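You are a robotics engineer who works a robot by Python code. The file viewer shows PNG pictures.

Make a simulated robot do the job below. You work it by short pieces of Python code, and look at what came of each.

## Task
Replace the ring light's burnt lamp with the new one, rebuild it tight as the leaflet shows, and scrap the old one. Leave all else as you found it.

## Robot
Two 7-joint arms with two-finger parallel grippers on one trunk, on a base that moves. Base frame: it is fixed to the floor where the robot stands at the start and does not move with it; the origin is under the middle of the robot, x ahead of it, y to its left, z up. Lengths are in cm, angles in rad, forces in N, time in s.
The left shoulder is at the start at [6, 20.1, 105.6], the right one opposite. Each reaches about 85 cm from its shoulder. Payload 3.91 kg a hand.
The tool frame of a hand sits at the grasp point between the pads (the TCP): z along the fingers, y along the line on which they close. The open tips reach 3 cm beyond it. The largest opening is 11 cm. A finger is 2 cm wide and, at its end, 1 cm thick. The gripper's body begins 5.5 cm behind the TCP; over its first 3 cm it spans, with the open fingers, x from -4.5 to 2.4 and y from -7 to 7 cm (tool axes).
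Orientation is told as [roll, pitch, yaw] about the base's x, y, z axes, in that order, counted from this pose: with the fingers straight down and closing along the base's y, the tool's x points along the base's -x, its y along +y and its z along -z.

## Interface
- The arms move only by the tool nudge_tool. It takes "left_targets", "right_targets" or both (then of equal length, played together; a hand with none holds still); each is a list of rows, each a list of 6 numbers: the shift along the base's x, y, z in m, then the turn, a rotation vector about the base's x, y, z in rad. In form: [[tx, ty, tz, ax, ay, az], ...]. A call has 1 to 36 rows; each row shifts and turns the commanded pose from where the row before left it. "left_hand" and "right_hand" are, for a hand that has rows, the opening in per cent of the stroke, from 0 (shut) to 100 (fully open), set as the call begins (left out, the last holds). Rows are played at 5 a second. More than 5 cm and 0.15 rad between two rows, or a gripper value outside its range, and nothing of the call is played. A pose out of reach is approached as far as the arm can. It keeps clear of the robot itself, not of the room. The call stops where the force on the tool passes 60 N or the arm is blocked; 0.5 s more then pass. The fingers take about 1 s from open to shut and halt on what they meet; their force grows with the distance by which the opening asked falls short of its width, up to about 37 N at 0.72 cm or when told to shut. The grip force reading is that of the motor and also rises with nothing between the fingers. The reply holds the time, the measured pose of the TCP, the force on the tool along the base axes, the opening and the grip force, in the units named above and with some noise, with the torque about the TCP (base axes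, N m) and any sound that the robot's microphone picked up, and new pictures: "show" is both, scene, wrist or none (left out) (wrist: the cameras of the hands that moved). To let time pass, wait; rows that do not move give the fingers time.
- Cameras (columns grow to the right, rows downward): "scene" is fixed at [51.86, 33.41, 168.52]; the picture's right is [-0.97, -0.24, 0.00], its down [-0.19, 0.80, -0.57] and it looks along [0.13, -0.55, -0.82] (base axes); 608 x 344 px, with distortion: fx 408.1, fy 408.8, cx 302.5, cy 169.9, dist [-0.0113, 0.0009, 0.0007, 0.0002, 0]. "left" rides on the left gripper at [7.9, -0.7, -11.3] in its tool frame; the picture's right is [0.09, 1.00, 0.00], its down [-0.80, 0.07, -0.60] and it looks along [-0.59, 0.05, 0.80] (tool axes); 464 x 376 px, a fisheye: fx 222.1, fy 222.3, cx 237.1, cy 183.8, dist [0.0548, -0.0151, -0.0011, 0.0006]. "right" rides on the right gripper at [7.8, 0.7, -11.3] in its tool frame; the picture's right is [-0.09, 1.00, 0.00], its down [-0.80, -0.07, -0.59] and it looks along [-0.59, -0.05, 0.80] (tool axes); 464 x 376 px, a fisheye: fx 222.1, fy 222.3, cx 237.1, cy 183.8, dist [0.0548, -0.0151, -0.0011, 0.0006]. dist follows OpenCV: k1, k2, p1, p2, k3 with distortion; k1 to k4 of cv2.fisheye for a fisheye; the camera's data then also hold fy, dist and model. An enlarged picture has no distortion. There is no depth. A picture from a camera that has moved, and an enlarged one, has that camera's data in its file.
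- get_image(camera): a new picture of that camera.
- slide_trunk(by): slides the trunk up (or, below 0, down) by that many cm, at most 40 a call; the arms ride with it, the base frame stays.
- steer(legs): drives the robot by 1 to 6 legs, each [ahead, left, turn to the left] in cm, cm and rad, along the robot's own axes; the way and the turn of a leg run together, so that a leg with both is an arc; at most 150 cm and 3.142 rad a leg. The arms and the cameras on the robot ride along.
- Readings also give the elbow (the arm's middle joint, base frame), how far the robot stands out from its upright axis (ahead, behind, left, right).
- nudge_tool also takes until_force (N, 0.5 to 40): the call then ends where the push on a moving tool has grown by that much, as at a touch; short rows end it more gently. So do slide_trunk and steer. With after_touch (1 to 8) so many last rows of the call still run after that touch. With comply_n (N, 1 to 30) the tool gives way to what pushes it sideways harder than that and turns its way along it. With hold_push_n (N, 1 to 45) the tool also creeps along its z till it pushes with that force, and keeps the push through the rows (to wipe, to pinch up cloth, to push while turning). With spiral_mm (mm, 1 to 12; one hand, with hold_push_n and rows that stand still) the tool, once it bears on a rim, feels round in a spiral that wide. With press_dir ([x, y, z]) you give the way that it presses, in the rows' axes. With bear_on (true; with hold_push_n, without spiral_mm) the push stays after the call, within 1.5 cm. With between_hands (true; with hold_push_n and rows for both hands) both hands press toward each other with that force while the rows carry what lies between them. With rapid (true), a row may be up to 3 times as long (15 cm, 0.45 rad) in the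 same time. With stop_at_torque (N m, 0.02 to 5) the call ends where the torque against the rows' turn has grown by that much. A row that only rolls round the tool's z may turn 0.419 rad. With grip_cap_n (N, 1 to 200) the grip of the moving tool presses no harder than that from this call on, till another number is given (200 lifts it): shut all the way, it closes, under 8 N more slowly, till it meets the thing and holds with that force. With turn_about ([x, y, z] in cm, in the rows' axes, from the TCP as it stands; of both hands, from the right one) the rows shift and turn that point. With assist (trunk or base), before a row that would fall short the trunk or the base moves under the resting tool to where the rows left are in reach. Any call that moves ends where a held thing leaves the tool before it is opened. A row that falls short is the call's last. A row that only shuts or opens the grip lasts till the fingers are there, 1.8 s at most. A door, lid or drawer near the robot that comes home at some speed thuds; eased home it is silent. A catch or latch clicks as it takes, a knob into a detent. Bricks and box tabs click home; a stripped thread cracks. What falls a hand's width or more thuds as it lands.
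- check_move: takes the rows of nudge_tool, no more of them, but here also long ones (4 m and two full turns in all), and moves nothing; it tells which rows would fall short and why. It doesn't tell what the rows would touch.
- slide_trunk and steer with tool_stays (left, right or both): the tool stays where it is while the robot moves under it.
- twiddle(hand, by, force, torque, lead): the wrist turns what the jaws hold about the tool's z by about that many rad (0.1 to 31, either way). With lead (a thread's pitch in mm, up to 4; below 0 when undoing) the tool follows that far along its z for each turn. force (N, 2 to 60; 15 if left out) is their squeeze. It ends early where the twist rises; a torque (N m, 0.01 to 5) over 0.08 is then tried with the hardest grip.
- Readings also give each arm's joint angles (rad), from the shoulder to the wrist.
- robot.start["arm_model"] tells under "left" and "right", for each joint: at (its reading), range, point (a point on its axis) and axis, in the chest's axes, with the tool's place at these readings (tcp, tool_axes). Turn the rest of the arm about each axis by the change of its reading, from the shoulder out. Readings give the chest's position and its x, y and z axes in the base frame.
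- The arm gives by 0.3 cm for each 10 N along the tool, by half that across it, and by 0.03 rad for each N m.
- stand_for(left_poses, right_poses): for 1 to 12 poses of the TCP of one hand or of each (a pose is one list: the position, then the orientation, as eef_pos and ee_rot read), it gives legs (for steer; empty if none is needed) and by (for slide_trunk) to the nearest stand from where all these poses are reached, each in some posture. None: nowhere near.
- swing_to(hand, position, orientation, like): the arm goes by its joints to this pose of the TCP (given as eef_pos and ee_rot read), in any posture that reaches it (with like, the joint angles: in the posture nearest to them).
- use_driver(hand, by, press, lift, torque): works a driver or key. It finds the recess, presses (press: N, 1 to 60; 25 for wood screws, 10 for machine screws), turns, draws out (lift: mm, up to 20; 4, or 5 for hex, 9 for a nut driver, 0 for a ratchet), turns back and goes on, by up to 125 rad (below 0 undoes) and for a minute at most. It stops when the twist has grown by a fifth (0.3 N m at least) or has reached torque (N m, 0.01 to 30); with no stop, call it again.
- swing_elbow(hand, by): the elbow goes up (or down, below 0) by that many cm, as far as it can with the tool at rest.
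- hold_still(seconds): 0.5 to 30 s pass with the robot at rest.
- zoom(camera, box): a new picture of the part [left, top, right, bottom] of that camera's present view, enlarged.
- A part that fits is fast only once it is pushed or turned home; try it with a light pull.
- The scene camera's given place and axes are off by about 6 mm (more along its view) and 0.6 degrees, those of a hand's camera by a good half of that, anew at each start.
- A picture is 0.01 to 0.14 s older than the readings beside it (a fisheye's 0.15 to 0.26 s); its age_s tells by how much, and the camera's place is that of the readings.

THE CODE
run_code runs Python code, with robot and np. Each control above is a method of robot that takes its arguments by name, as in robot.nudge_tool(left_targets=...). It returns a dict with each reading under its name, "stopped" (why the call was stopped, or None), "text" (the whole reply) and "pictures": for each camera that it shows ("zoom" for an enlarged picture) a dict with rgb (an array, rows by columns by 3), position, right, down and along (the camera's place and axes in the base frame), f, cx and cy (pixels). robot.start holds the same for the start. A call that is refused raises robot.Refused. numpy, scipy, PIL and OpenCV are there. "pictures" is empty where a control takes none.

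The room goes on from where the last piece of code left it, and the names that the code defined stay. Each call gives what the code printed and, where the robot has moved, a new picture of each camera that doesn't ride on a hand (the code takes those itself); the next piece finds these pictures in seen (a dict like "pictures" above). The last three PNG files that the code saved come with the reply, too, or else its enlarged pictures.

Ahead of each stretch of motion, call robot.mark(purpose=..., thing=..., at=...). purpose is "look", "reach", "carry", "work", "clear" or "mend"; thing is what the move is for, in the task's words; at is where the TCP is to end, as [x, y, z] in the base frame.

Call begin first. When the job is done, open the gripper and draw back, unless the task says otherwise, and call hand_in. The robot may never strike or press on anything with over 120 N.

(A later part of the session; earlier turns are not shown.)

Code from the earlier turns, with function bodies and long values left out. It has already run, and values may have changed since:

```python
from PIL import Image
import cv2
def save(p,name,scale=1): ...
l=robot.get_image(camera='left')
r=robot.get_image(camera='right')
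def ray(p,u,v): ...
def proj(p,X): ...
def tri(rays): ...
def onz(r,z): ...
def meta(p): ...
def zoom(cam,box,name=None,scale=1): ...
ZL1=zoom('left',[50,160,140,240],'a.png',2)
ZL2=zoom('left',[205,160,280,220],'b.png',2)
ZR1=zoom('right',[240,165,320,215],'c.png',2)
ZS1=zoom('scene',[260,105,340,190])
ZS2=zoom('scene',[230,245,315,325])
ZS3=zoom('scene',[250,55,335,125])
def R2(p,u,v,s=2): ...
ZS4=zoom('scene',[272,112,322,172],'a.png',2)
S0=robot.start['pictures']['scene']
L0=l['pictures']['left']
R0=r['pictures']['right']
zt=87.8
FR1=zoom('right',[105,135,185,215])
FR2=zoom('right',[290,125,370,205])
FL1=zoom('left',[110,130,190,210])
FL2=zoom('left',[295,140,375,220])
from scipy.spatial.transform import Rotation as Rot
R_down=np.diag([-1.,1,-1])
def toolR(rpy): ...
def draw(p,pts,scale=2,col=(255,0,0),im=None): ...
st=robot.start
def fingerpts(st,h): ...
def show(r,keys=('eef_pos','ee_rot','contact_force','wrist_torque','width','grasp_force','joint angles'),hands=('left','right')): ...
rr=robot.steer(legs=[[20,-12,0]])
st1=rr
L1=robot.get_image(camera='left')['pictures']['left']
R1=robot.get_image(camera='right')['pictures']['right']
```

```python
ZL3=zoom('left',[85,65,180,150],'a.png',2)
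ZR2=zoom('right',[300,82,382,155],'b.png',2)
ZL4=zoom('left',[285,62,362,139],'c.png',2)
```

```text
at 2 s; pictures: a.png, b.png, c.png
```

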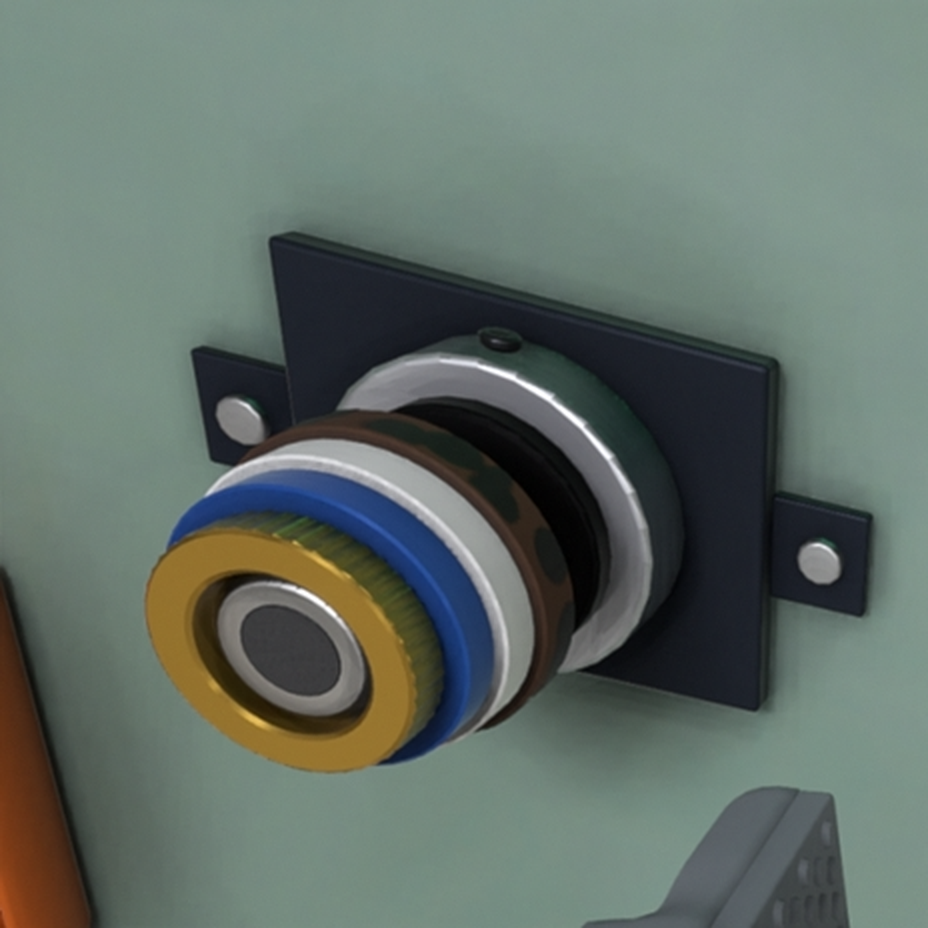

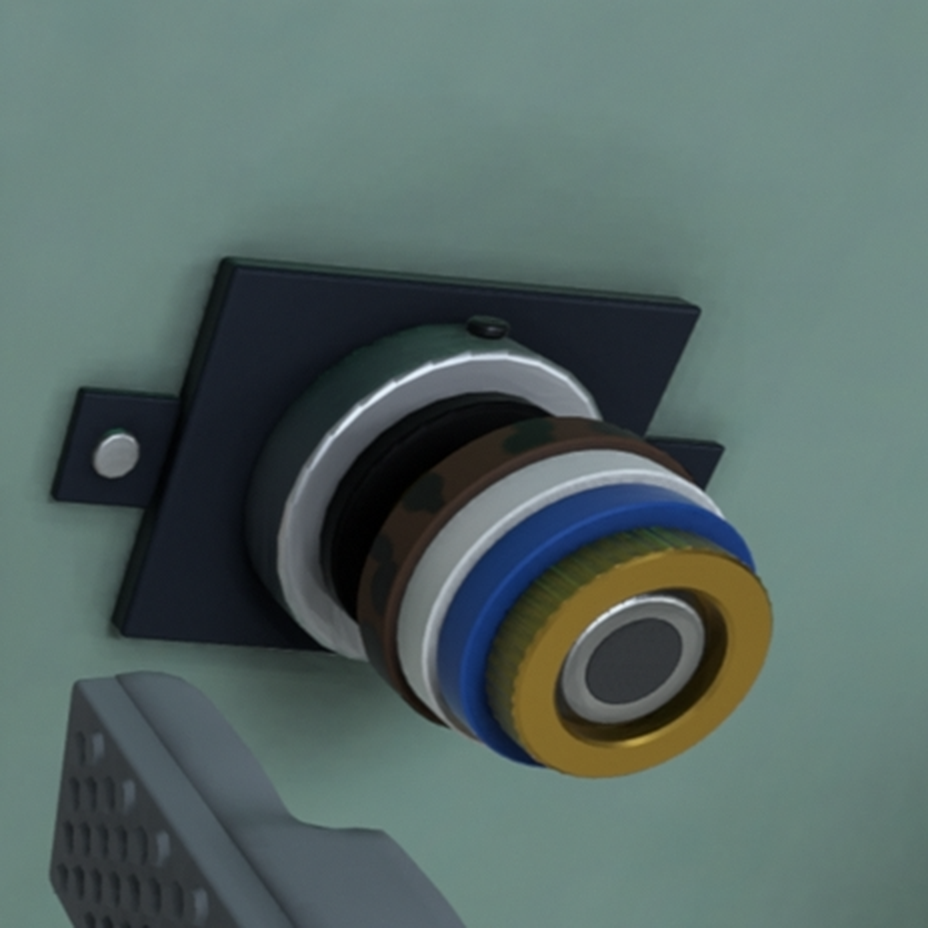

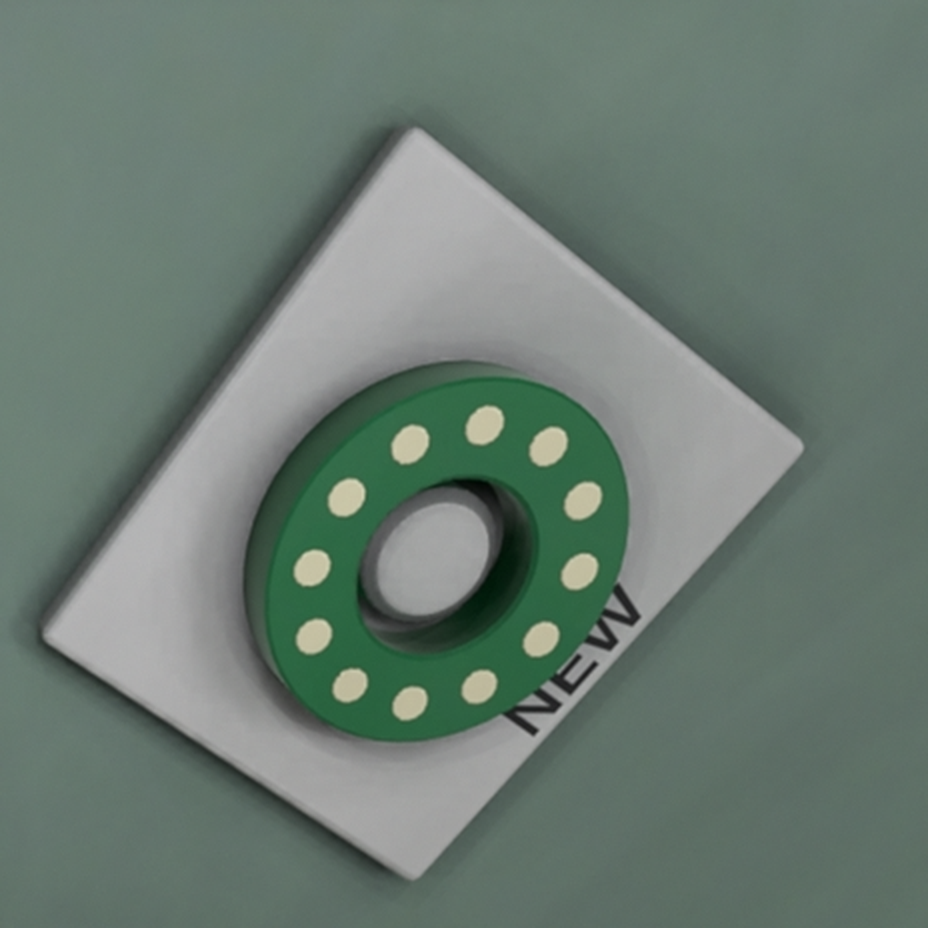

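```python
print(l.keys(), l['text'])
for nm,p,s,h in [('L0',L0,st,'left'),('L1',L1,st1,'left'),('ZL1',ZL1,st,'left'),('ZL3',ZL3,st1,'left'),('R0',R0,st,'right'),('R1',R1,st1,'right'),('ZR2',ZR2,st1,'right')]:
    R=toolR(s[h+'_ee_rot']);print(nm,p['position'],R.T@(p['position']-np.array(s[h+'_eef_pos'])),np.round(R.T@p['along'],4).tolist(),np.round(R.T@p['right'],4).tolist())
def leds(p):
    im=p['rgb'].astype(int)
    m=((im[...,0]>140)&(im[...,1]>140)&(im[...,0]-im[...,2]>14)).astype(np.uint8)
    n,lab,stt,c=cv2.connectedComponentsWithStats(m)
    return [c[i] for i in range(1,n) if stt[i,4]>40]
for p in (ZS2,ZL2,ZL4): print(len(leds(p)))
```

```text
dict_keys(['stopped', 'text', 'taken', 'pictures']) taken
L0 [ 36.28   5.36 123.47] [  7.86  -0.62 -11.32] [-0.5901, 0.053, 0.8056] [0.0865, 0.9963, -0.0023]
L1 [ 56.46  -6.73 123.47] [  7.76  -0.82 -11.24] [-0.5905, 0.0527, 0.8053] [0.0889, 0.996, 0.0001]
ZL1 [ 36.28   5.36 123.47] [  7.86  -0.62 -11.32] [-0.5901, 0.053, 0.8056] [0.0865, 0.9963, -0.0023]
ZL3 [ 56.46  -6.73 123.47] [  7.76  -0.82 -11.24] [-0.5905, 0.0527, 0.8053] [0.0889, 0.996, 0.0001]
R0 [ 31.98 -31.27 128.19] [  7.85   0.91 -11.18] [-0.5917, -0.0517, 0.8044] [-0.089, 0.9961, -0.0015]
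R1 [ 52.34 -43.34 128.3 ] [  7.82   0.79 -11.34] [-0.5909, -0.0522, 0.805] [-0.0885, 0.9961, -0.0004]
ZR2 [ 52.34 -43.34 128.3 ] [  7.82   0.79 -11.34] [-0.5909, -0.0522, 0.805] [-0.0885, 0.9961, -0.0004]
12
12
12
at 2 s; pictures: none, as the robot has not moved
```

```python
for i in range(3):
    p=robot.get_image(camera='right')['pictures']['right'];print(p['position'].tolist(),p['along'].tolist())
from scipy.optimize import least_squares
def camR(p): 
    M=np.stack([p['right'],p['down'],p['along']],1);U,_,Vt=np.linalg.svd(M);return U@Vt
def corr(p,d,e=None):
    q=dict(p);R=camR(p);pos=np.array(p['position'],float)+R@d[:3];R2_=R@Rot.from_rotvec(d[3:]).as_matrix()
    if e is not None: pos=pos+e[:3];R2_=Rot.from_rotvec(e[3:]).as_matrix()@R2_
    q['position']=pos;q['right'],q['down'],q['along']=R2_.T;return q
def h(u,v,s=2): return ((u+.5)/s-.5,(v+.5)/s-.5)
OBS=[] # (pic,cam,station,name,uv,sigma)
def ob(p,cam,stn,d,s=2,sig=0.8):
    for k,uv in d.items(): OBS.append((p,cam,stn,k,np.array(h(*uv,s)),sig))
ob(ZS1,'scene','S',{'sN':(250,286),'top':(291,96.5),'pA':(384.5,166),'pB':(323,289),'pC':(197,250)},1,1.0)
ob(ZS4,'scene','S',{'top':(606,193),'pA':(871,386),'pC':(342,620)})
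ob(ZS2,'scene','S',{'c1':(291,42),'c2':(433,155),'c3':(305,308),'c4':(162,184)},1,1.5)
ob(ZL1,'left','L0',{'sF':(366,341),'top':(362,629),'pA':(378,250)})
ob(ZL2,'left','L0',{'c1':(102,566),'c2':(366,180),'c3':(831,417),'c4':(541,757)},2,1.5)
ob(ZR1,'right','R0',{'sF':(146,538),'sN':(724,569),'pA':(234,396),'pB':(717,425)})
ob(ZL3,'left','L1',{'sF':(240,421),'sN':(819,564),'top':(290,650),'pA':(270,240),'pB':(768,367),'pC':(757,710)})
ob(ZR2,'right','R1',{'sF':(117,455),'top':(635,661),'pA':(234,264),'pB':(701,308)})
ob(ZL4,'left','L1',{'c1':(43,635),'c2':(416,127),'c3':(804,447),'c4':(413,881)},2,1.5)
# LEDs
ledref=None
for p,cam,stn in ((ZL4,'left','L1'),(ZL2,'left','L0'),(ZS2,'scene','S')):
    c=leds(p);X=np.array([onz(ray(p,*uv),90) for uv in c]);X-=X.mean(0);a=np.arctan2(X[:,1],X[:,0])
    if ledref is None: ledref=np.sort(a)
    for uv,ai in zip(c,a):
        k=int(np.argmin(np.abs(np.angle(np.exp(1j*(ledref-ai))))))
        if k%2==0: OBS.append((p,cam,stn,'led%d'%k,np.array(uv),0.5))
# finger corners, in nominal tool-frame cameras
MOUNT={'left':dict(position=np.array([7.86,-0.7,-11.3]),along=np.array([-0.5903,0.0528,0.8055]),right=np.array([0.0877,0.9961,-0.001])),
       'right':dict(position=np.array([7.83,0.72,-11.3]),along=np.array([-0.5913,-0.052,0.8047]),right=np.array([-0.0887,0.9961,-0.001]))}
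for m in MOUNT.values(): m['down']=np.cross(m['along'],m['right'])
def intool(p,cam): q=dict(p);q.update(MOUNT[cam]);return q
FOB=[]
def fob(p,cam,w,side,near,far):
    FOB.append((intool(p,cam),cam,w,side,1,np.array(h(*near))));FOB.append((intool(p,cam),cam,w,side,-1,np.array(h(*far))))
fob(FR1,'right',11.0,-1,(627,191),(700,411));fob(FR2,'right',11.0,1,(188,187),(159,415))
fob(FL1,'left',11.0,-1,(685,178),(713,405));fob(FL2,'left',11.0,1,(213,190),(146,398))
CAMS=['scene','left','right']
def BA(verbose=True,stsig=(0.05,0.001)):
    global CAL,PTS,STN,FG
    names=sorted({o[3] for o in OBS});stns=sorted({o[2] for o in OBS}-{'S'})
    X0=[]
    for n in names:
        rs=[ray(o[0],*o[4]) for o in OBS if o[3]==n]
        X0.append(tri(rs)[0] if len({o[2] for o in OBS if o[3]==n})>1 else onz(rs[0],88))
    x0=np.concatenate([np.zeros(18),[1,3,0],np.zeros(6*len(stns)),np.ravel(X0)])
    def unpack(x):
        cal={c:x[6*i:6*i+6] for i,c in enumerate(CAMS)};fg=x[18:21]
        se={s:x[21+6*i:27+6*i] for i,s in enumerate(stns)};P=x[21+6*len(stns):].reshape(-1,3)
        return cal,fg,se,dict(zip(names,P))
    def res(x,parts=False):
        cal,fg,se,P=unpack(x);r=[];cache={}
        for p,cam,stn,n,uv,sig in OBS:
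            if id(p) not in cache: cache[id(p)]=corr(p,cal[cam],se.get(stn))
            r.append((proj(cache[id(p)],P[n])[0]-uv)/sig)
        for p,cam,w,side,sx,uv in FOB:
            r.append((proj(corr(p,cal[cam]),[sx*fg[0],side*(w/2+fg[2]),fg[1]])[0]-uv)/2.0)
        if parts: return r
        for c in CAMS:
            k=1 if c=='scene' else .6
            r.append(cal[c]/np.array([.5*k]*3+[.008*k]*3))
        r.append((fg-[1,3,0])/[.1,.1,.1])
        for s in stns: r.append(se[s]/np.array([stsig[0]]*3+[stsig[1]]*3))
        return np.concatenate(r)
    sol=least_squares(res,x0,x_scale='jac',loss='soft_l1',f_scale=2)
    CAL,FG,STN,PTS=unpack(sol.x)
    cov=np.linalg.inv(sol.jac.T@sol.jac);sd=unpack(np.sqrt(np.diag(cov)))
    if verbose:
        for c in CAMS: print(c,CAL[c][:3],np.round(CAL[c][3:],4).tolist())
        print('finger',FG,'cost',sol.cost,len(sol.fun))
        for s in stns: print(' ',s,STN[s][:3],np.round(STN[s][3:],4).tolist())
        for n in names: print(n,PTS[n],sd[3][n])
        rr_=res(sol.x,True)
        print('big',[(o[2],o[3],np.round(e,1).tolist()) for o,e in zip(OBS,rr_) if np.abs(e).max()>2],'fing',np.round(rr_[len(OBS):],1).tolist())
BA()
print(np.mean([PTS[k] for k in PTS if k.startswith('led')],0))
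```

```text
[52.34, -43.34, 128.3] [0.5903, -0.0482, -0.8057]
[52.34, -43.34, 128.3] [0.5903, -0.0482, -0.8057]
[52.34, -43.34, 128.3] [0.5903, -0.0482, -0.8057]
scene [ 0.33  0.67 -0.24] [0.0004, -0.0004, 0.0016]
left [-0.32 -0.05 -0.11] [0.0031, -0.0018, 0.004]
right [0.35 0.19 0.23] [0.0013, 0.0008, -0.0033]
finger [ 0.95  2.99 -0.  ] cost 19.771329836463586 171
  L0 [ 0.01 -0.02 -0.01] [-0.0007, 0.0003, 0.0004]
  L1 [0.   0.03 0.02] [0.001, -0.0002, -0.0006]
  R0 [ 0.01 -0.01 -0.  ] [-0.0003, -0.0002, -0.0002]
  R1 [-0.02 -0.   -0.01] [0.0, 0.0003, 0.0003]
c1 [66.27  2.51 88.01] [0.14 0.08 0.22]
c2 [58.22  6.41 88.01] [0.13 0.08 0.21]
c3 [62.13 14.43 87.99] [0.14 0.09 0.22]
c4 [70.18 10.56 87.95] [0.15 0.09 0.22]
led0 [62.    8.28 89.56] [0.13 0.07 0.2 ]
led10 [62.97 10.28 89.56] [0.13 0.08 0.2 ]
led2 [63.25  6.45 89.56] [0.13 0.07 0.2 ]
led4 [65.47  6.61 89.54] [0.13 0.08 0.2 ]
led6 [66.43  8.61 89.54] [0.13 0.08 0.2 ]
led8 [65.18 10.45 89.55] [0.13 0.08 0.2 ]
pA [ 62.11 -28.1   88.28] [0.13 0.09 0.21]
pB [ 63.7  -18.29  88.24] [0.13 0.09 0.22]
pC [ 71.6  -19.62  87.98] [0.15 0.12 0.26]
sF [ 65.79 -29.99  88.14] [0.13 0.09 0.21]
sN [ 67.86 -17.7   87.99] [0.14 0.09 0.23]
top [ 66.8  -23.81  98.26] [0.12 0.08 0.19]
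big [('S', 'pC', [0.5, -2.3])] fing [[-0.1, 0.2], [0.2, -0.4], [-0.1, -0.1], [0.3, 0.5], [0.1, 0.0], [-0.2, 0.2], [0.2, -0.1], [-0.4, -0.4]]
[64.22  8.44 89.55]
at 2 s; pictures: none, as the robot has not moved
```

```python
def C(p,cam,stn=None): return corr(p,CAL[cam],STN.get(stn))
AX=PTS['top'][:2].copy()
def fitcirc(obs,ax=None,z0=97,r0=2.5,free_axis=False):
    ax=AX if ax is None else ax
    def f(x):
        a=x[2:4] if free_axis else ax
        return [np.linalg.norm(onz(rr_,x[1])[:2]-a)-x[0] for rr_ in obs]
    s=least_squares(f,[r0,z0]+(list(ax) if free_axis else []));return s.x,np.abs(s.fun).max()
def circ(ax,r,z,n=72):
    a=np.linspace(0,2*np.pi,n,endpoint=False);return np.stack([ax[0]+r*np.cos(a),ax[1]+r*np.sin(a),np.full(n,z)],1)
cL=C(ZL3,'left','L1');cR=C(ZR2,'right','R1');cS=C(ZS4,'scene')
E={'nut top':([(146,600),(230,530),(416,690),(330,772)],[(772,620),(600,777),(514,690),(690,547)],[(498,185),(714,185),(606,102),(606,268)]),
 'nut bot':([(280,512),(443,680)],[(486,670),(660,528)],[(606,303)]),
 'blue bot':([(290,468),(493,640)],[(439,655),(630,483)],[(606,353)]),
 'white bot':([(320,438),(532,620)],[(398,630),(600,449)],[(606,402)]),
 'lamp bot':([(350,409),(575,600)],[(358,600),(560,416)],[(606,455)])}
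for k,(a,b,c) in E.items():
    print(k,fitcirc([R2(cL,*u) for u in a]+[R2(cR,*u) for u in b]+[R2(cS,*u) for u in c]))
def dots(p,pts,im=None,scale=2,col=(255,0,0)):
    if im is None: im=cv2.resize(p['rgb'],None,fx=scale,fy=scale,interpolation=cv2.INTER_CUBIC)
    for u,v in proj(p,pts):
        if abs(u)<3000 and abs(v)<3000: cv2.circle(im,(int(round(((u+.5)*scale-.5)*8)),int(round(((v+.5)*scale-.5)*8))),9,col,-1,cv2.LINE_AA,3)
    return im
```

```text
nut top (array([ 2.1 , 98.52]), np.float64(0.0543613839738617))
nut bot (array([ 2.08, 97.41]), np.float64(0.03794613640218847))
blue bot (array([ 2.51, 96.41]), np.float64(0.04142985332726212))
white bot (array([ 2.7 , 95.12]), np.float64(0.014188997162518646))
lamp bot (array([ 2.89, 93.64]), np.float64(0.03643889588459048))
at 2 s; pictures: none, as the robot has not moved
```

```python
CUR={'left':np.array(st1['left_eef_pos']+st1['left_ee_rot'],float),'right':np.array(st1['right_eef_pos']+st1['right_ee_rot'],float)}
LAST=st1
def upd(r):
    global LAST
    LAST=r
    for hh in('left','right'):
        if hh+'_eef_pos' in r: CUR[hh]=np.array(list(r[hh+'_eef_pos'])+list(r[hh+'_ee_rot']),float)
    return r
def plan(start,way,n=None,step=3.6,ease=True,rstep=0.12,blend=0):
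    # way: list of [x,y,z,yaw]; fingers down. returns rows
    P=[np.array(start[:3])]+[np.array(w[:3],float) for w in way]
    dense=[];
    for a,b in zip(P[:-1],P[1:]):
        m=max(2,int(np.linalg.norm(b-a)/0.1));dense+=list(a+(b-a)*np.linspace(0,1,m,endpoint=False)[:,None])
    dense=np.array(dense+[P[-1]])
    if blend:
        k=int(blend/0.1);pad=np.vstack([np.repeat(dense[:1],k,0),dense,np.repeat(dense[-1:],k,0)])
        ker=np.ones(k+1)/(k+1);dense=np.stack([np.convolve(pad[:,i],ker,'valid') for i in range(3)],1)
    s=np.r_[0,np.cumsum(np.linalg.norm(np.diff(dense,axis=0),axis=1))];Ltot=s[-1]
    R0_=Rot.from_euler('xyz',start[3:]);R1_=Rot.from_euler('xyz',[0,0,way[-1][3]]);rv=(R1_*R0_.inv()).as_rotvec()
    if n is None: n=int(max(2,np.ceil(Ltot/step*1.25),np.ceil(np.linalg.norm(rv)/rstep*1.25)))
    t=np.linspace(0,1,n+1)
    if ease and n>2:
        tt=np.linspace(0,1,501);v=np.minimum(1,np.minimum(tt,1-tt)/0.25+0.15);c=np.r_[0,np.cumsum((v[1:]+v[:-1])/2)];t=np.interp(t,tt,c/c[-1])
    Q=np.stack([np.interp(t*Ltot,s,dense[:,i]) for i in range(3)],1)
    return [list(np.r_[(Q[i+1]-Q[i])/100,rv*(t[i+1]-t[i])].astype(float)) for i in range(n)]
def pic(cam): return robot.get_image(camera=cam)['pictures'][cam]
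def zoomat(cam,X,half,name=None,scale=2,p=None):
    p=p or pic(cam);u,v=proj(C(p,cam),X)[0];H,W=p['rgb'].shape[:2]
    b=[max(0,u-half),max(0,v-half),min(W,u+half),min(H,v+half)]
    return zoom(cam,b,name,scale)
NEW=np.mean([PTS[k] for k in PTS if k.startswith('led')],0)
rowsR=plan(CUR['right'],[[AX[0],AX[1],104.5,0]],n=9)
rowsL=plan(CUR['left'],[[NEW[0],NEW[1],100,-0.35]],n=9)
print(robot.check_move(left_targets=rowsL,right_targets=rowsR)['text'])
robot.mark(purpose='reach',thing='brass nut of the ring light',at=[AX[0],AX[1],104.5])
rr=upd(robot.nudge_tool(left_targets=rowsL,right_targets=rowsR,left_hand=72,right_hand=55));show(rr)
R2p=pic('right');L2p=pic('left');st2=rr
print(meta(R2p))
ZR3=zoomat('right',[AX[0],AX[1],95],62,'a.png')
ZL5=zoomat('left',[NEW[0],NEW[1],90],62,'b.png')
save(L2p,'c.png',2)
```

```text
every row is in reach
t 5.1 stopped: None
left {'eef_pos': [64.21, 8.42, 100.04], 'ee_rot': [-0.002, 0.006, -0.346], 'contact_force': [0.7, -0.1, 0.4], 'wrist_torque': [-0.03, 0.02, -0.04], 'width': 7.92, 'grasp_force': 0.1, 'joint angles': [-0.175, 0.375, -0.052, 1.778, -0.377, 1.068, -0.03]}
right {'eef_pos': [66.74, -23.58, 104.57], 'ee_rot': [0.002, 0.0, 0.002], 'contact_force': [-0.6, -0.5, 0.2], 'wrist_torque': [0.01, -0.01, -0.01], 'width': 6.05, 'grasp_force': 0.0, 'joint angles': [0.176, 0.578, 0.757, 1.587, -0.7, 1.379, 0.763]}
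["left joints allow a turn about the tool's z of: [3.142, -4.189]", "right joints allow a turn about the tool's z of: [2.443, -4.014]"]
{'position': array([ 58.89, -22.97, 115.84]), 'right': array([0.09, 1.  , 0.  ]), 'down': array([ 0.8 , -0.07,  0.59]), 'along': array([ 0.59, -0.05, -0.8 ]), 'f': 222.1, 'cx': 237.1, 'cy': 183.8, 'fy': 222.3, 'dist': array([ 0.05, -0.02, -0.  ,  0.  ]), 'model': 'fisheye', 'age_s': 0.176}
at 5 s; pictures: scene, a.png, b.png, c.png
```

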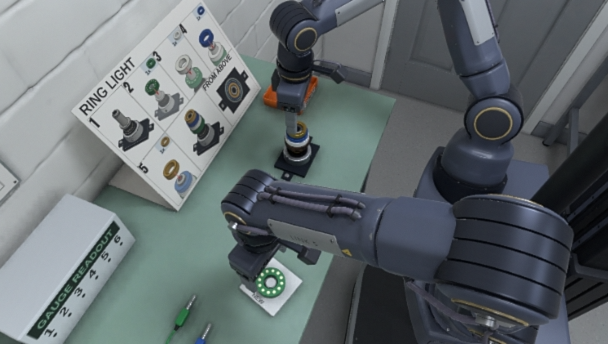

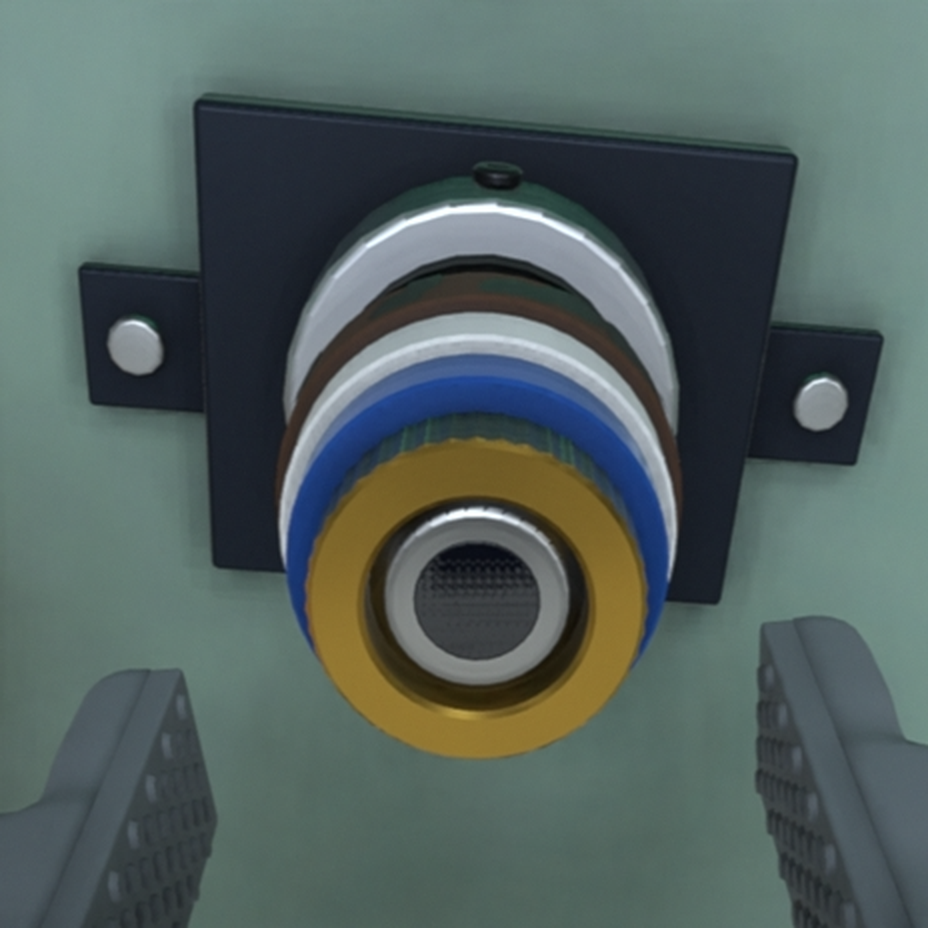

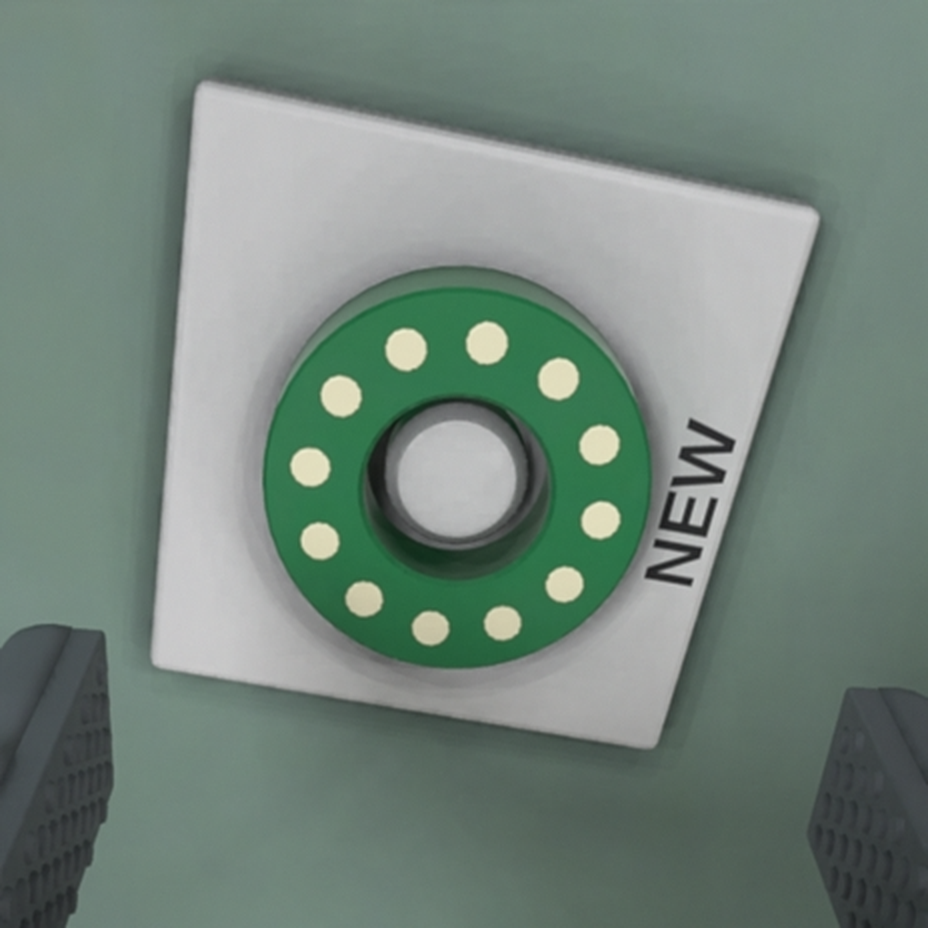

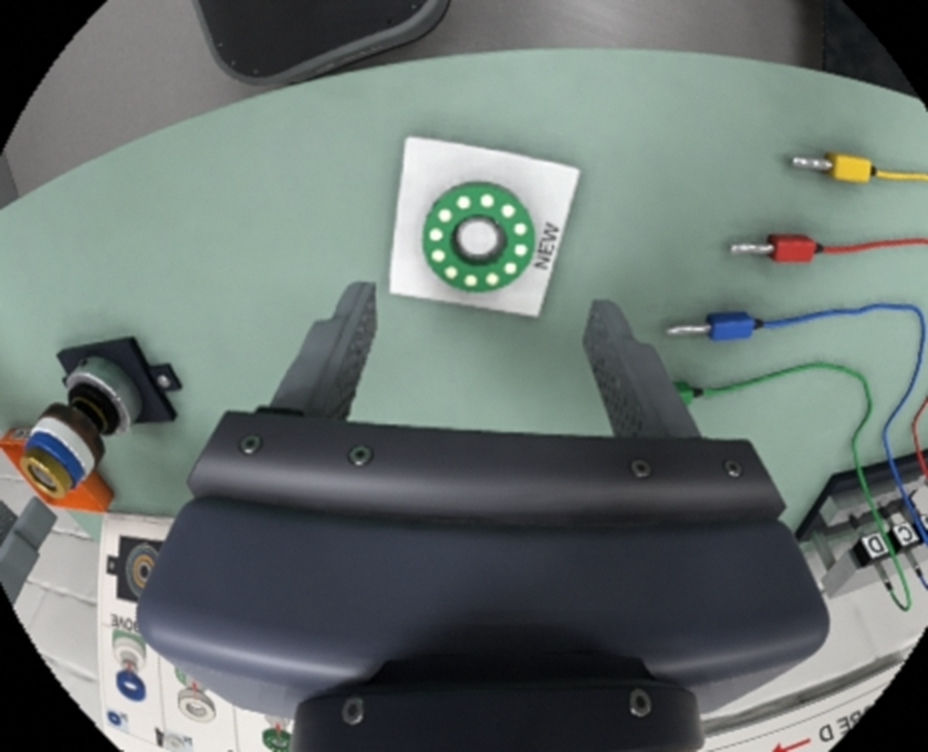

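```python
ob(ZR3,'right','R2',{'sF':(135,347),'sN':(821,403),'top':(477.5,600),'pA':(195,101),'pB':(798,156),'pC':(719,603)})
ob(ZL5,'left','L2',{'c1':(197,81),'c2':(822,208),'c3':(656,750),'c4':(150,666)},2,2.5)
c=leds(ZL5);print(len(c));cz=C(ZL5,'left')
for k in [k for k in PTS if k.startswith('led')]:
    uv=proj(cz,PTS[k])[0];j=np.argmin(np.linalg.norm(np.array(c)-uv,axis=1));OBS.append((ZL5,'left','L2',k,np.array(c[j]),0.5))
fob(ZR3,'right',6.05,-1,(181,669),(217,822));fob(ZR3,'right',6.05,1,(761,623),(755,775))
FOB.append((intool(ZL5,'left'),'left',7.92,-1,1,np.array(h(105,631))));fob(ZL5,'left',7.92,1,(847,688),(808,832))
BA()
ZL6=zoom('left',[0,160,100,260],'a.png',2)
ZS5=zoom('scene',[270,100,330,175],'b.png',2)
```

```text
12
scene [ 0.32  0.9  -0.18] [0.0038, 0.0017, 0.0015]
left [-0.29 -0.01 -0.25] [0.0049, -0.0038, 0.003]
right [0.27 0.21 0.12] [0.0017, 0.0052, -0.0025]
finger [0.95 3.01 0.05] cost 1052.5341302947018 229
  L0 [ 0.02 -0.01 -0.01] [-0.0008, 0.0002, 0.0005]
  L1 [-0.03  0.06  0.  ] [0.0011, 0.0001, -0.0007]
  L2 [0.01 0.   0.04] [-0.0, -0.0002, 0.0001]
  R0 [ 0.01 -0.04  0.01] [-0.0005, -0.0005, -0.0004]
  R1 [-0.06  0.02 -0.  ] [0.0003, 0.0008, 0.0007]
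  R2 [ 0.04 -0.04 -0.04] [-0.0001, -0.0001, -0.0001]
c1 [66.11  2.48 88.12] [0.09 0.06 0.18]
c2 [58.12  6.38 88.13] [0.08 0.06 0.17]
c3 [61.98 14.31 88.18] [0.09 0.07 0.18]
c4 [69.95 10.46 88.12] [0.1  0.06 0.19]
led0 [61.83  8.21 89.74] [0.08 0.04 0.15]
led10 [62.8  10.21 89.73] [0.08 0.05 0.16]
led2 [63.08  6.38 89.75] [0.08 0.04 0.15]
led4 [65.29  6.54 89.73] [0.08 0.05 0.15]
led6 [66.26  8.54 89.72] [0.08 0.05 0.15]
led8 [65.01 10.38 89.71] [0.08 0.05 0.16]
pA [ 61.9  -28.01  88.62] [0.08 0.06 0.15]
pB [ 63.49 -18.23  88.6 ] [0.08 0.06 0.16]
pC [ 71.33 -19.5   88.43] [0.09 0.07 0.17]
sF [ 65.59 -29.9   88.47] [0.08 0.06 0.15]
sN [ 67.63 -17.63  88.36] [0.08 0.06 0.16]
top [ 66.6  -23.73  98.51] [0.07 0.05 0.14]
big [('S', 'pC', [0.5, -2.6]), ('L2', 'c1', [-7.8, 115.8]), ('L2', 'c2', [-122.7, -24.3]), ('L2', 'c3', [31.7, -106.4]), ('L2', 'c4', [100.2, 15.4])] fing [[-0.4, 0.2], [-0.2, -0.5], [0.2, -0.2], [0.6, 0.2], [0.2, -0.1], [-0.1, -0.1], [0.2, 0.1], [-0.3, -0.4], [0.4, -0.0], [0.4, -0.5], [-0.4, 0.1], [0.4, 1.2], [-0.1, -0.0], [-0.3, -0.1], [-0.5, 0.4]]
at 5 s; pictures: a.png, b.png
```

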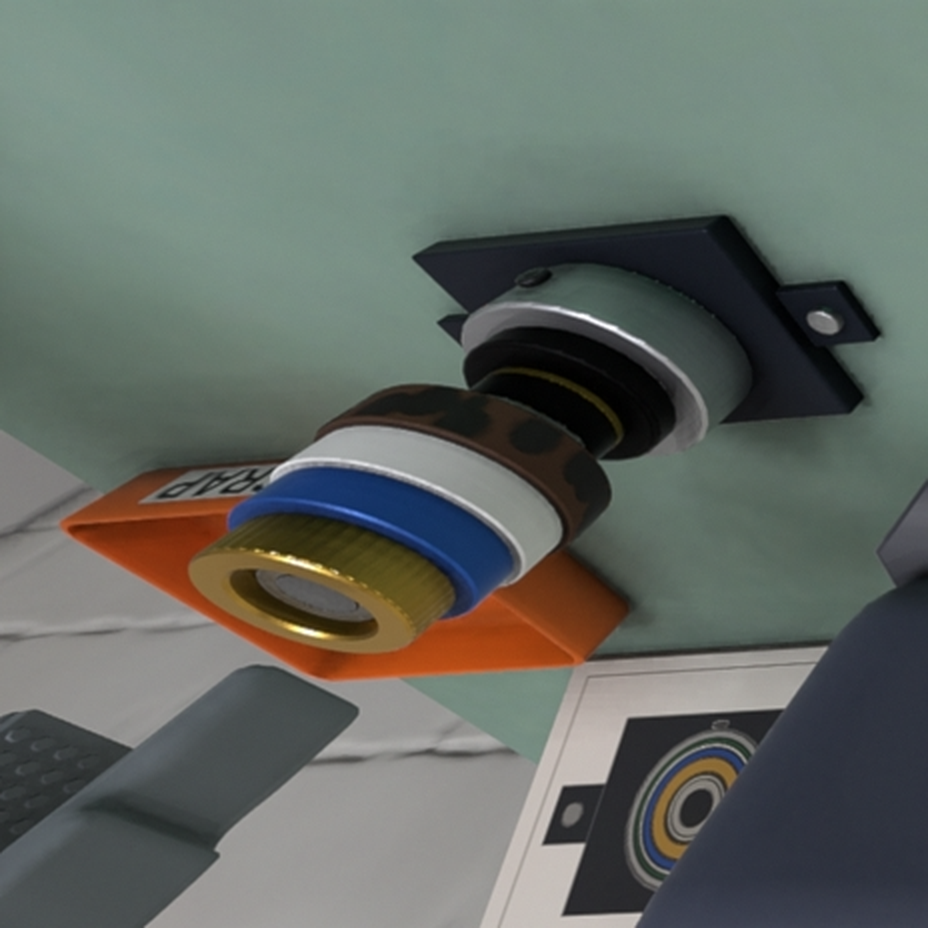

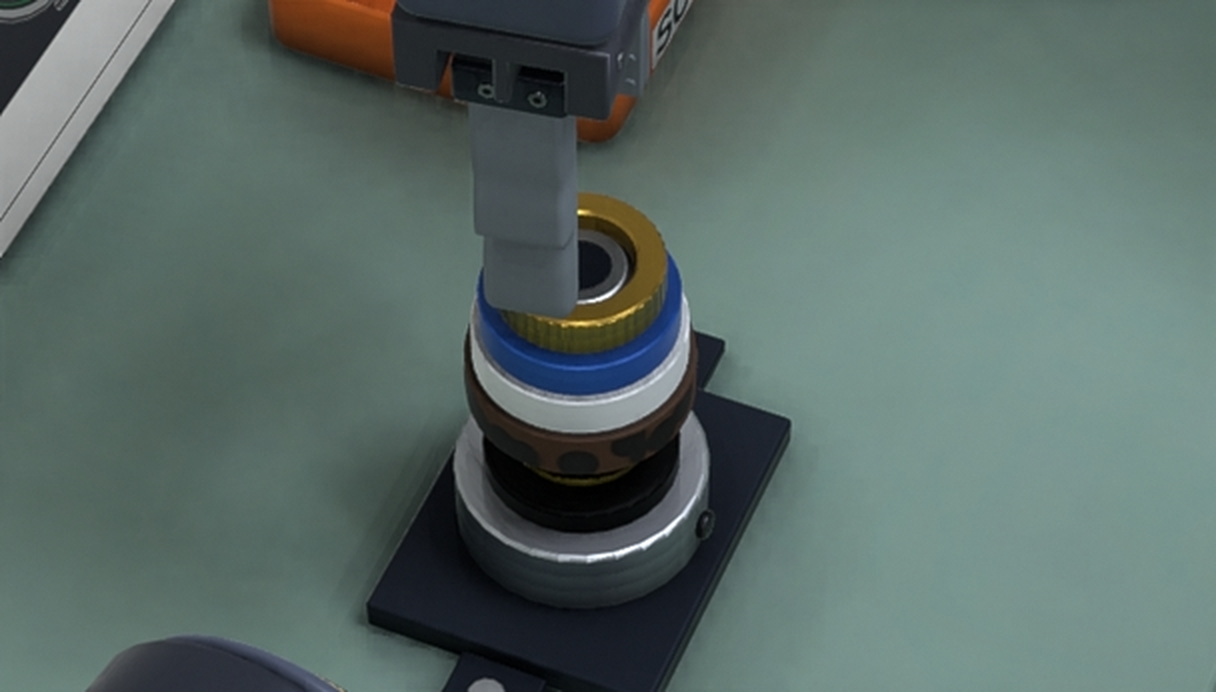

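```python
OBS=[o for o in OBS if not(o[2]=='L2' and o[3][0]=='c')]
ob(ZL5,'left','L2',{'c2':(199,82),'c3':(820,209),'c4':(656,749),'c1':(151,665)},2,2.5)
ob(ZL6,'left','L2',{'sN':(823,321),'pA':(413,259),'pB':(708,231),'pC':(849,413)},2,1.0)
BA()
AX=PTS['top'][:2].copy()
cL=C(ZL3,'left','L1');cR=C(ZR2,'right','R1');cS=C(ZS4,'scene');c3=C(ZR3,'right','R2');c6=C(ZL6,'left','L2')
E2={'nut top':([(305,600),(645,600),(478,437),(478,758)],[(190,570),(350,653),(270,551)]),'nut bot':([(478,412)],[(300,514),(455,595)]),'blue bot':([(478,354)],[(330,466),(514,565)]),'white bot':([(478,312)],[(380,426),(563,528)]),'lamp bot':([(478,271)],[(420,384),(611,495)])}
RING={}
for k,(a,b,c) in E.items():
    RING[k]=fitcirc([R2(cL,*u) for u in a]+[R2(cR,*u) for u in b]+[R2(cS,*u) for u in c]+[R2(c3,*u) for u in E2[k][0]]+[R2(c6,*u) for u in E2[k][1]]);print(k,RING[k])
def tcp_from_cam(p,cam):
    Rc=camR(p);Rm=camR(MOUNT[cam]);Rt=Rc@Rm.T;return p['position']-Rt@MOUNT[cam]['position'],Rt
print(tcp_from_cam(R2p,'right')[0],tcp_from_cam(L2p,'left')[0])
def tips(P,R,w): return P+np.array([[x,s*(w/2+FG[2]),FG[1]] for x in np.linspace(-FG[0],FG[0],6) for s in(-1,1)])@R.T
pts=np.vstack([circ(AX,*RING[k][0]) for k in RING]+[tips(*tcp_from_cam(R2p,'right'),6.05)])
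Image.fromarray(dots(c6,pts)).save('a.png');Image.fromarray(dots(C(ZS5,'scene'),pts)).save('b.png');Image.fromarray(dots(c3,pts)).save('c.png')
```

```text
scene [ 0.39  0.82 -0.11] [0.0029, 0.001, 0.0011]
left [-0.31 -0.01 -0.25] [0.0045, -0.0026, 0.0037]
right [0.25 0.21 0.11] [0.0015, 0.0066, -0.0024]
finger [0.95 3.01 0.05] cost 32.782677941403456 237
  L0 [ 0.02 -0.02  0.01] [-0.0009, -0.0001, 0.0005]
  L1 [-0.05  0.06  0.04] [0.0012, 0.0002, -0.0001]
  L2 [ 0.03 -0.01 -0.02] [0.0001, -0.0001, -0.0005]
  R0 [ 0.01 -0.04  0.01] [-0.0006, -0.0004, -0.0004]
  R1 [-0.06  0.03 -0.01] [0.0003, 0.0007, 0.0006]
  R2 [ 0.04 -0.02 -0.04] [0.0001, -0.0001, 0.0001]
c1 [66.04  2.47 88.33] [0.09 0.06 0.17]
c2 [58.03  6.35 88.33] [0.08 0.05 0.17]
c3 [61.91 14.35 88.29] [0.09 0.06 0.17]
c4 [69.94 10.49 88.25] [0.1  0.06 0.18]
led0 [61.8   8.22 89.85] [0.08 0.04 0.15]
led10 [62.76 10.22 89.84] [0.08 0.05 0.15]
led2 [63.04  6.4  89.85] [0.08 0.04 0.15]
led4 [65.25  6.56 89.83] [0.08 0.04 0.15]
led6 [66.21  8.55 89.83] [0.08 0.05 0.15]
led8 [64.97 10.38 89.83] [0.08 0.05 0.15]
pA [ 61.9  -27.98  88.64] [0.08 0.06 0.15]
pB [ 63.48 -18.2   88.62] [0.08 0.05 0.15]
pC [ 71.29 -19.46  88.52] [0.09 0.06 0.16]
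sF [ 65.59 -29.86  88.49] [0.08 0.06 0.15]
sN [ 67.61 -17.6   88.4 ] [0.08 0.06 0.15]
top [ 66.59 -23.71  98.54] [0.07 0.05 0.14]
big [('S', 'pC', [0.7, -2.8])] fing [[-0.4, 0.2], [-0.2, -0.5], [0.1, -0.1], [0.5, 0.2], [0.2, 0.0], [-0.1, 0.0], [0.2, -0.0], [-0.3, -0.5], [0.4, -0.0], [0.4, -0.5], [-0.4, 0.1], [0.4, 1.2], [-0.1, 0.0], [-0.3, -0.2], [-0.5, 0.4]]
nut top (array([ 2.11, 98.76]), np.float64(0.10978808960162878))
nut bot (array([ 2.07, 97.68]), np.float64(0.06594853344572593))
blue bot (array([ 2.45, 96.55]), np.float64(0.08960533964370354))
white bot (array([ 2.67, 95.34]), np.float64(0.06535453140293557))
lamp bot (array([ 2.89, 93.98]), np.float64(0.0376399388395936))
[ 66.73 -23.66 104.55] [64.22  8.45 99.99]
at 5 s; pictures: a.png, b.png, c.png
```

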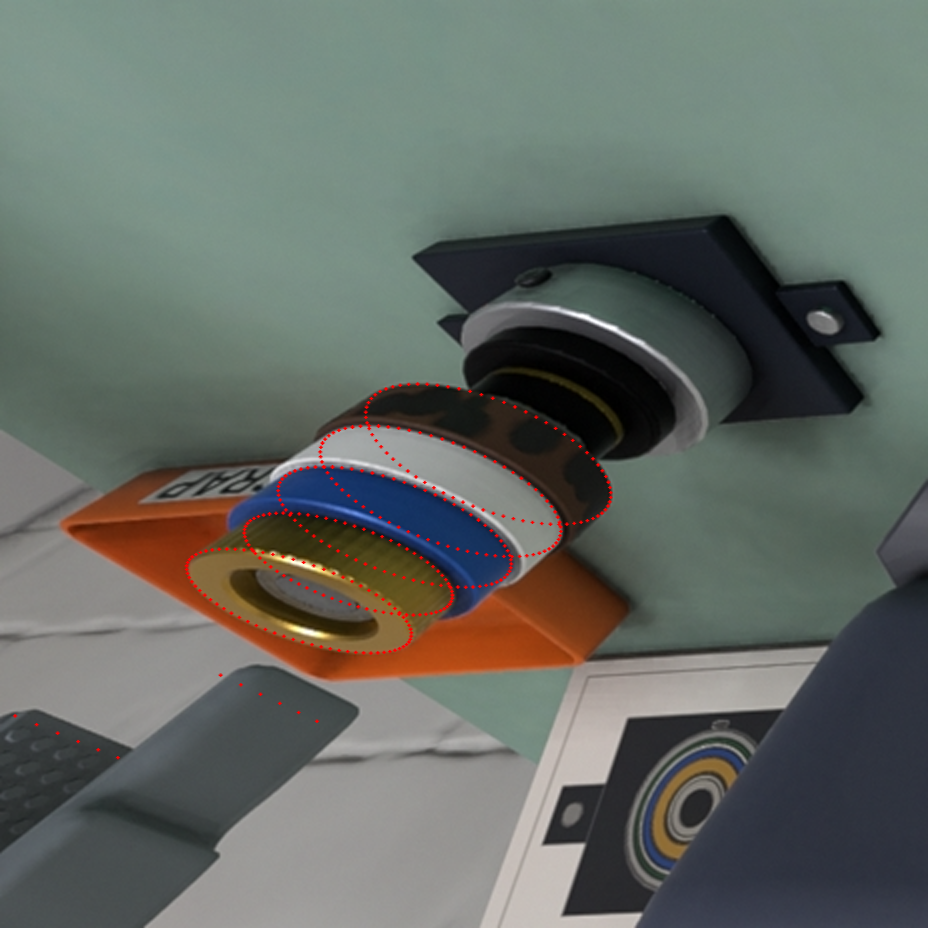

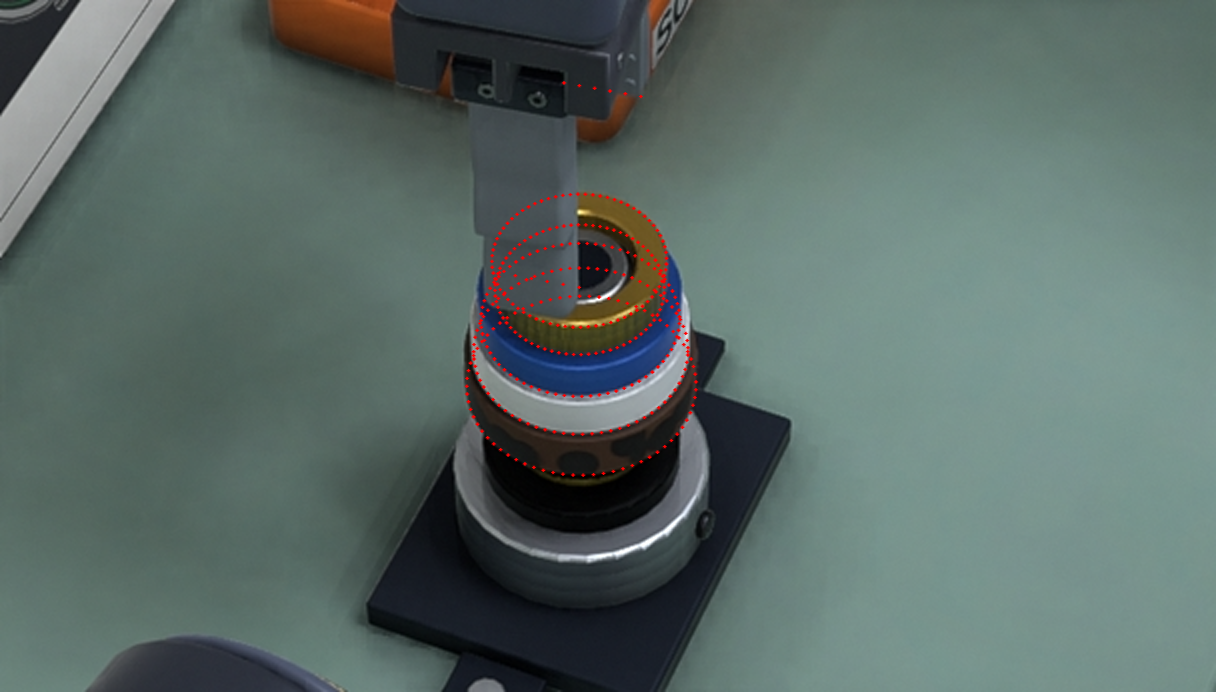

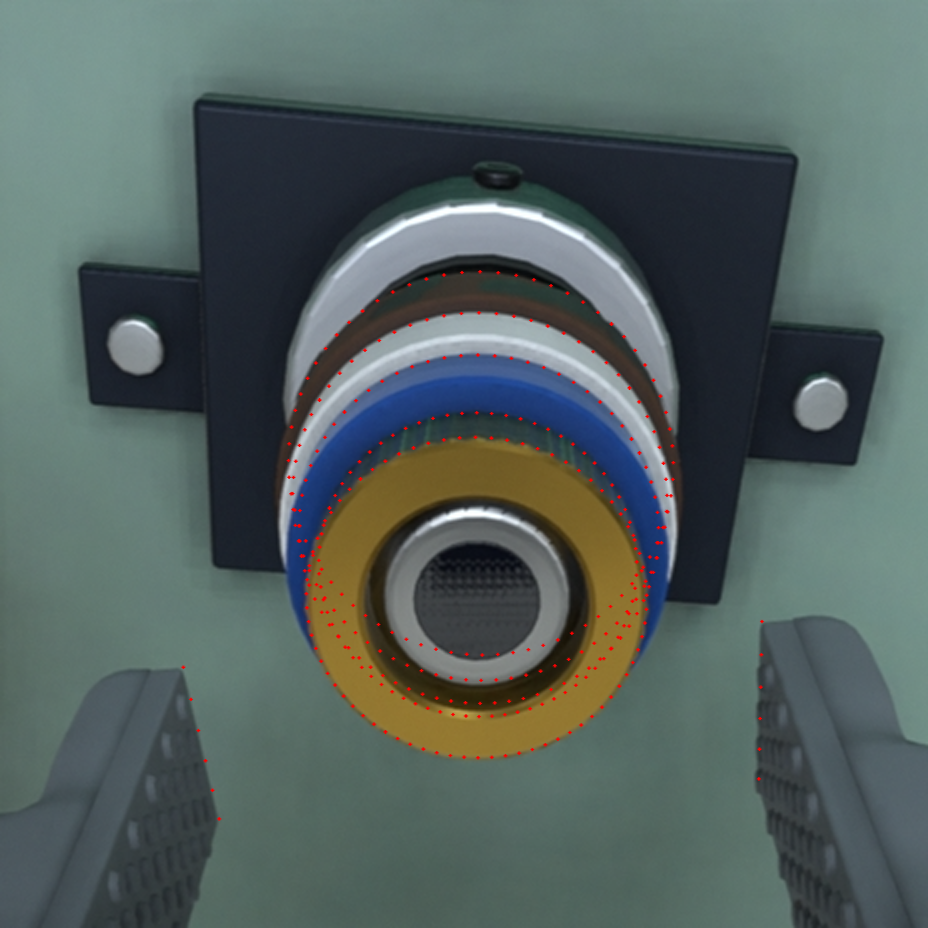

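```python
ZL7=zoom('left',[0,230,45,300],'a.png',2)
c7=C(ZL7,'left','L2');Image.fromarray(dots(c7,pts)).save('a.png')
print(ZL6['f'],ZL7['f'])
```

```text
435.2 247.9
at 5 s; pictures: a.png
```

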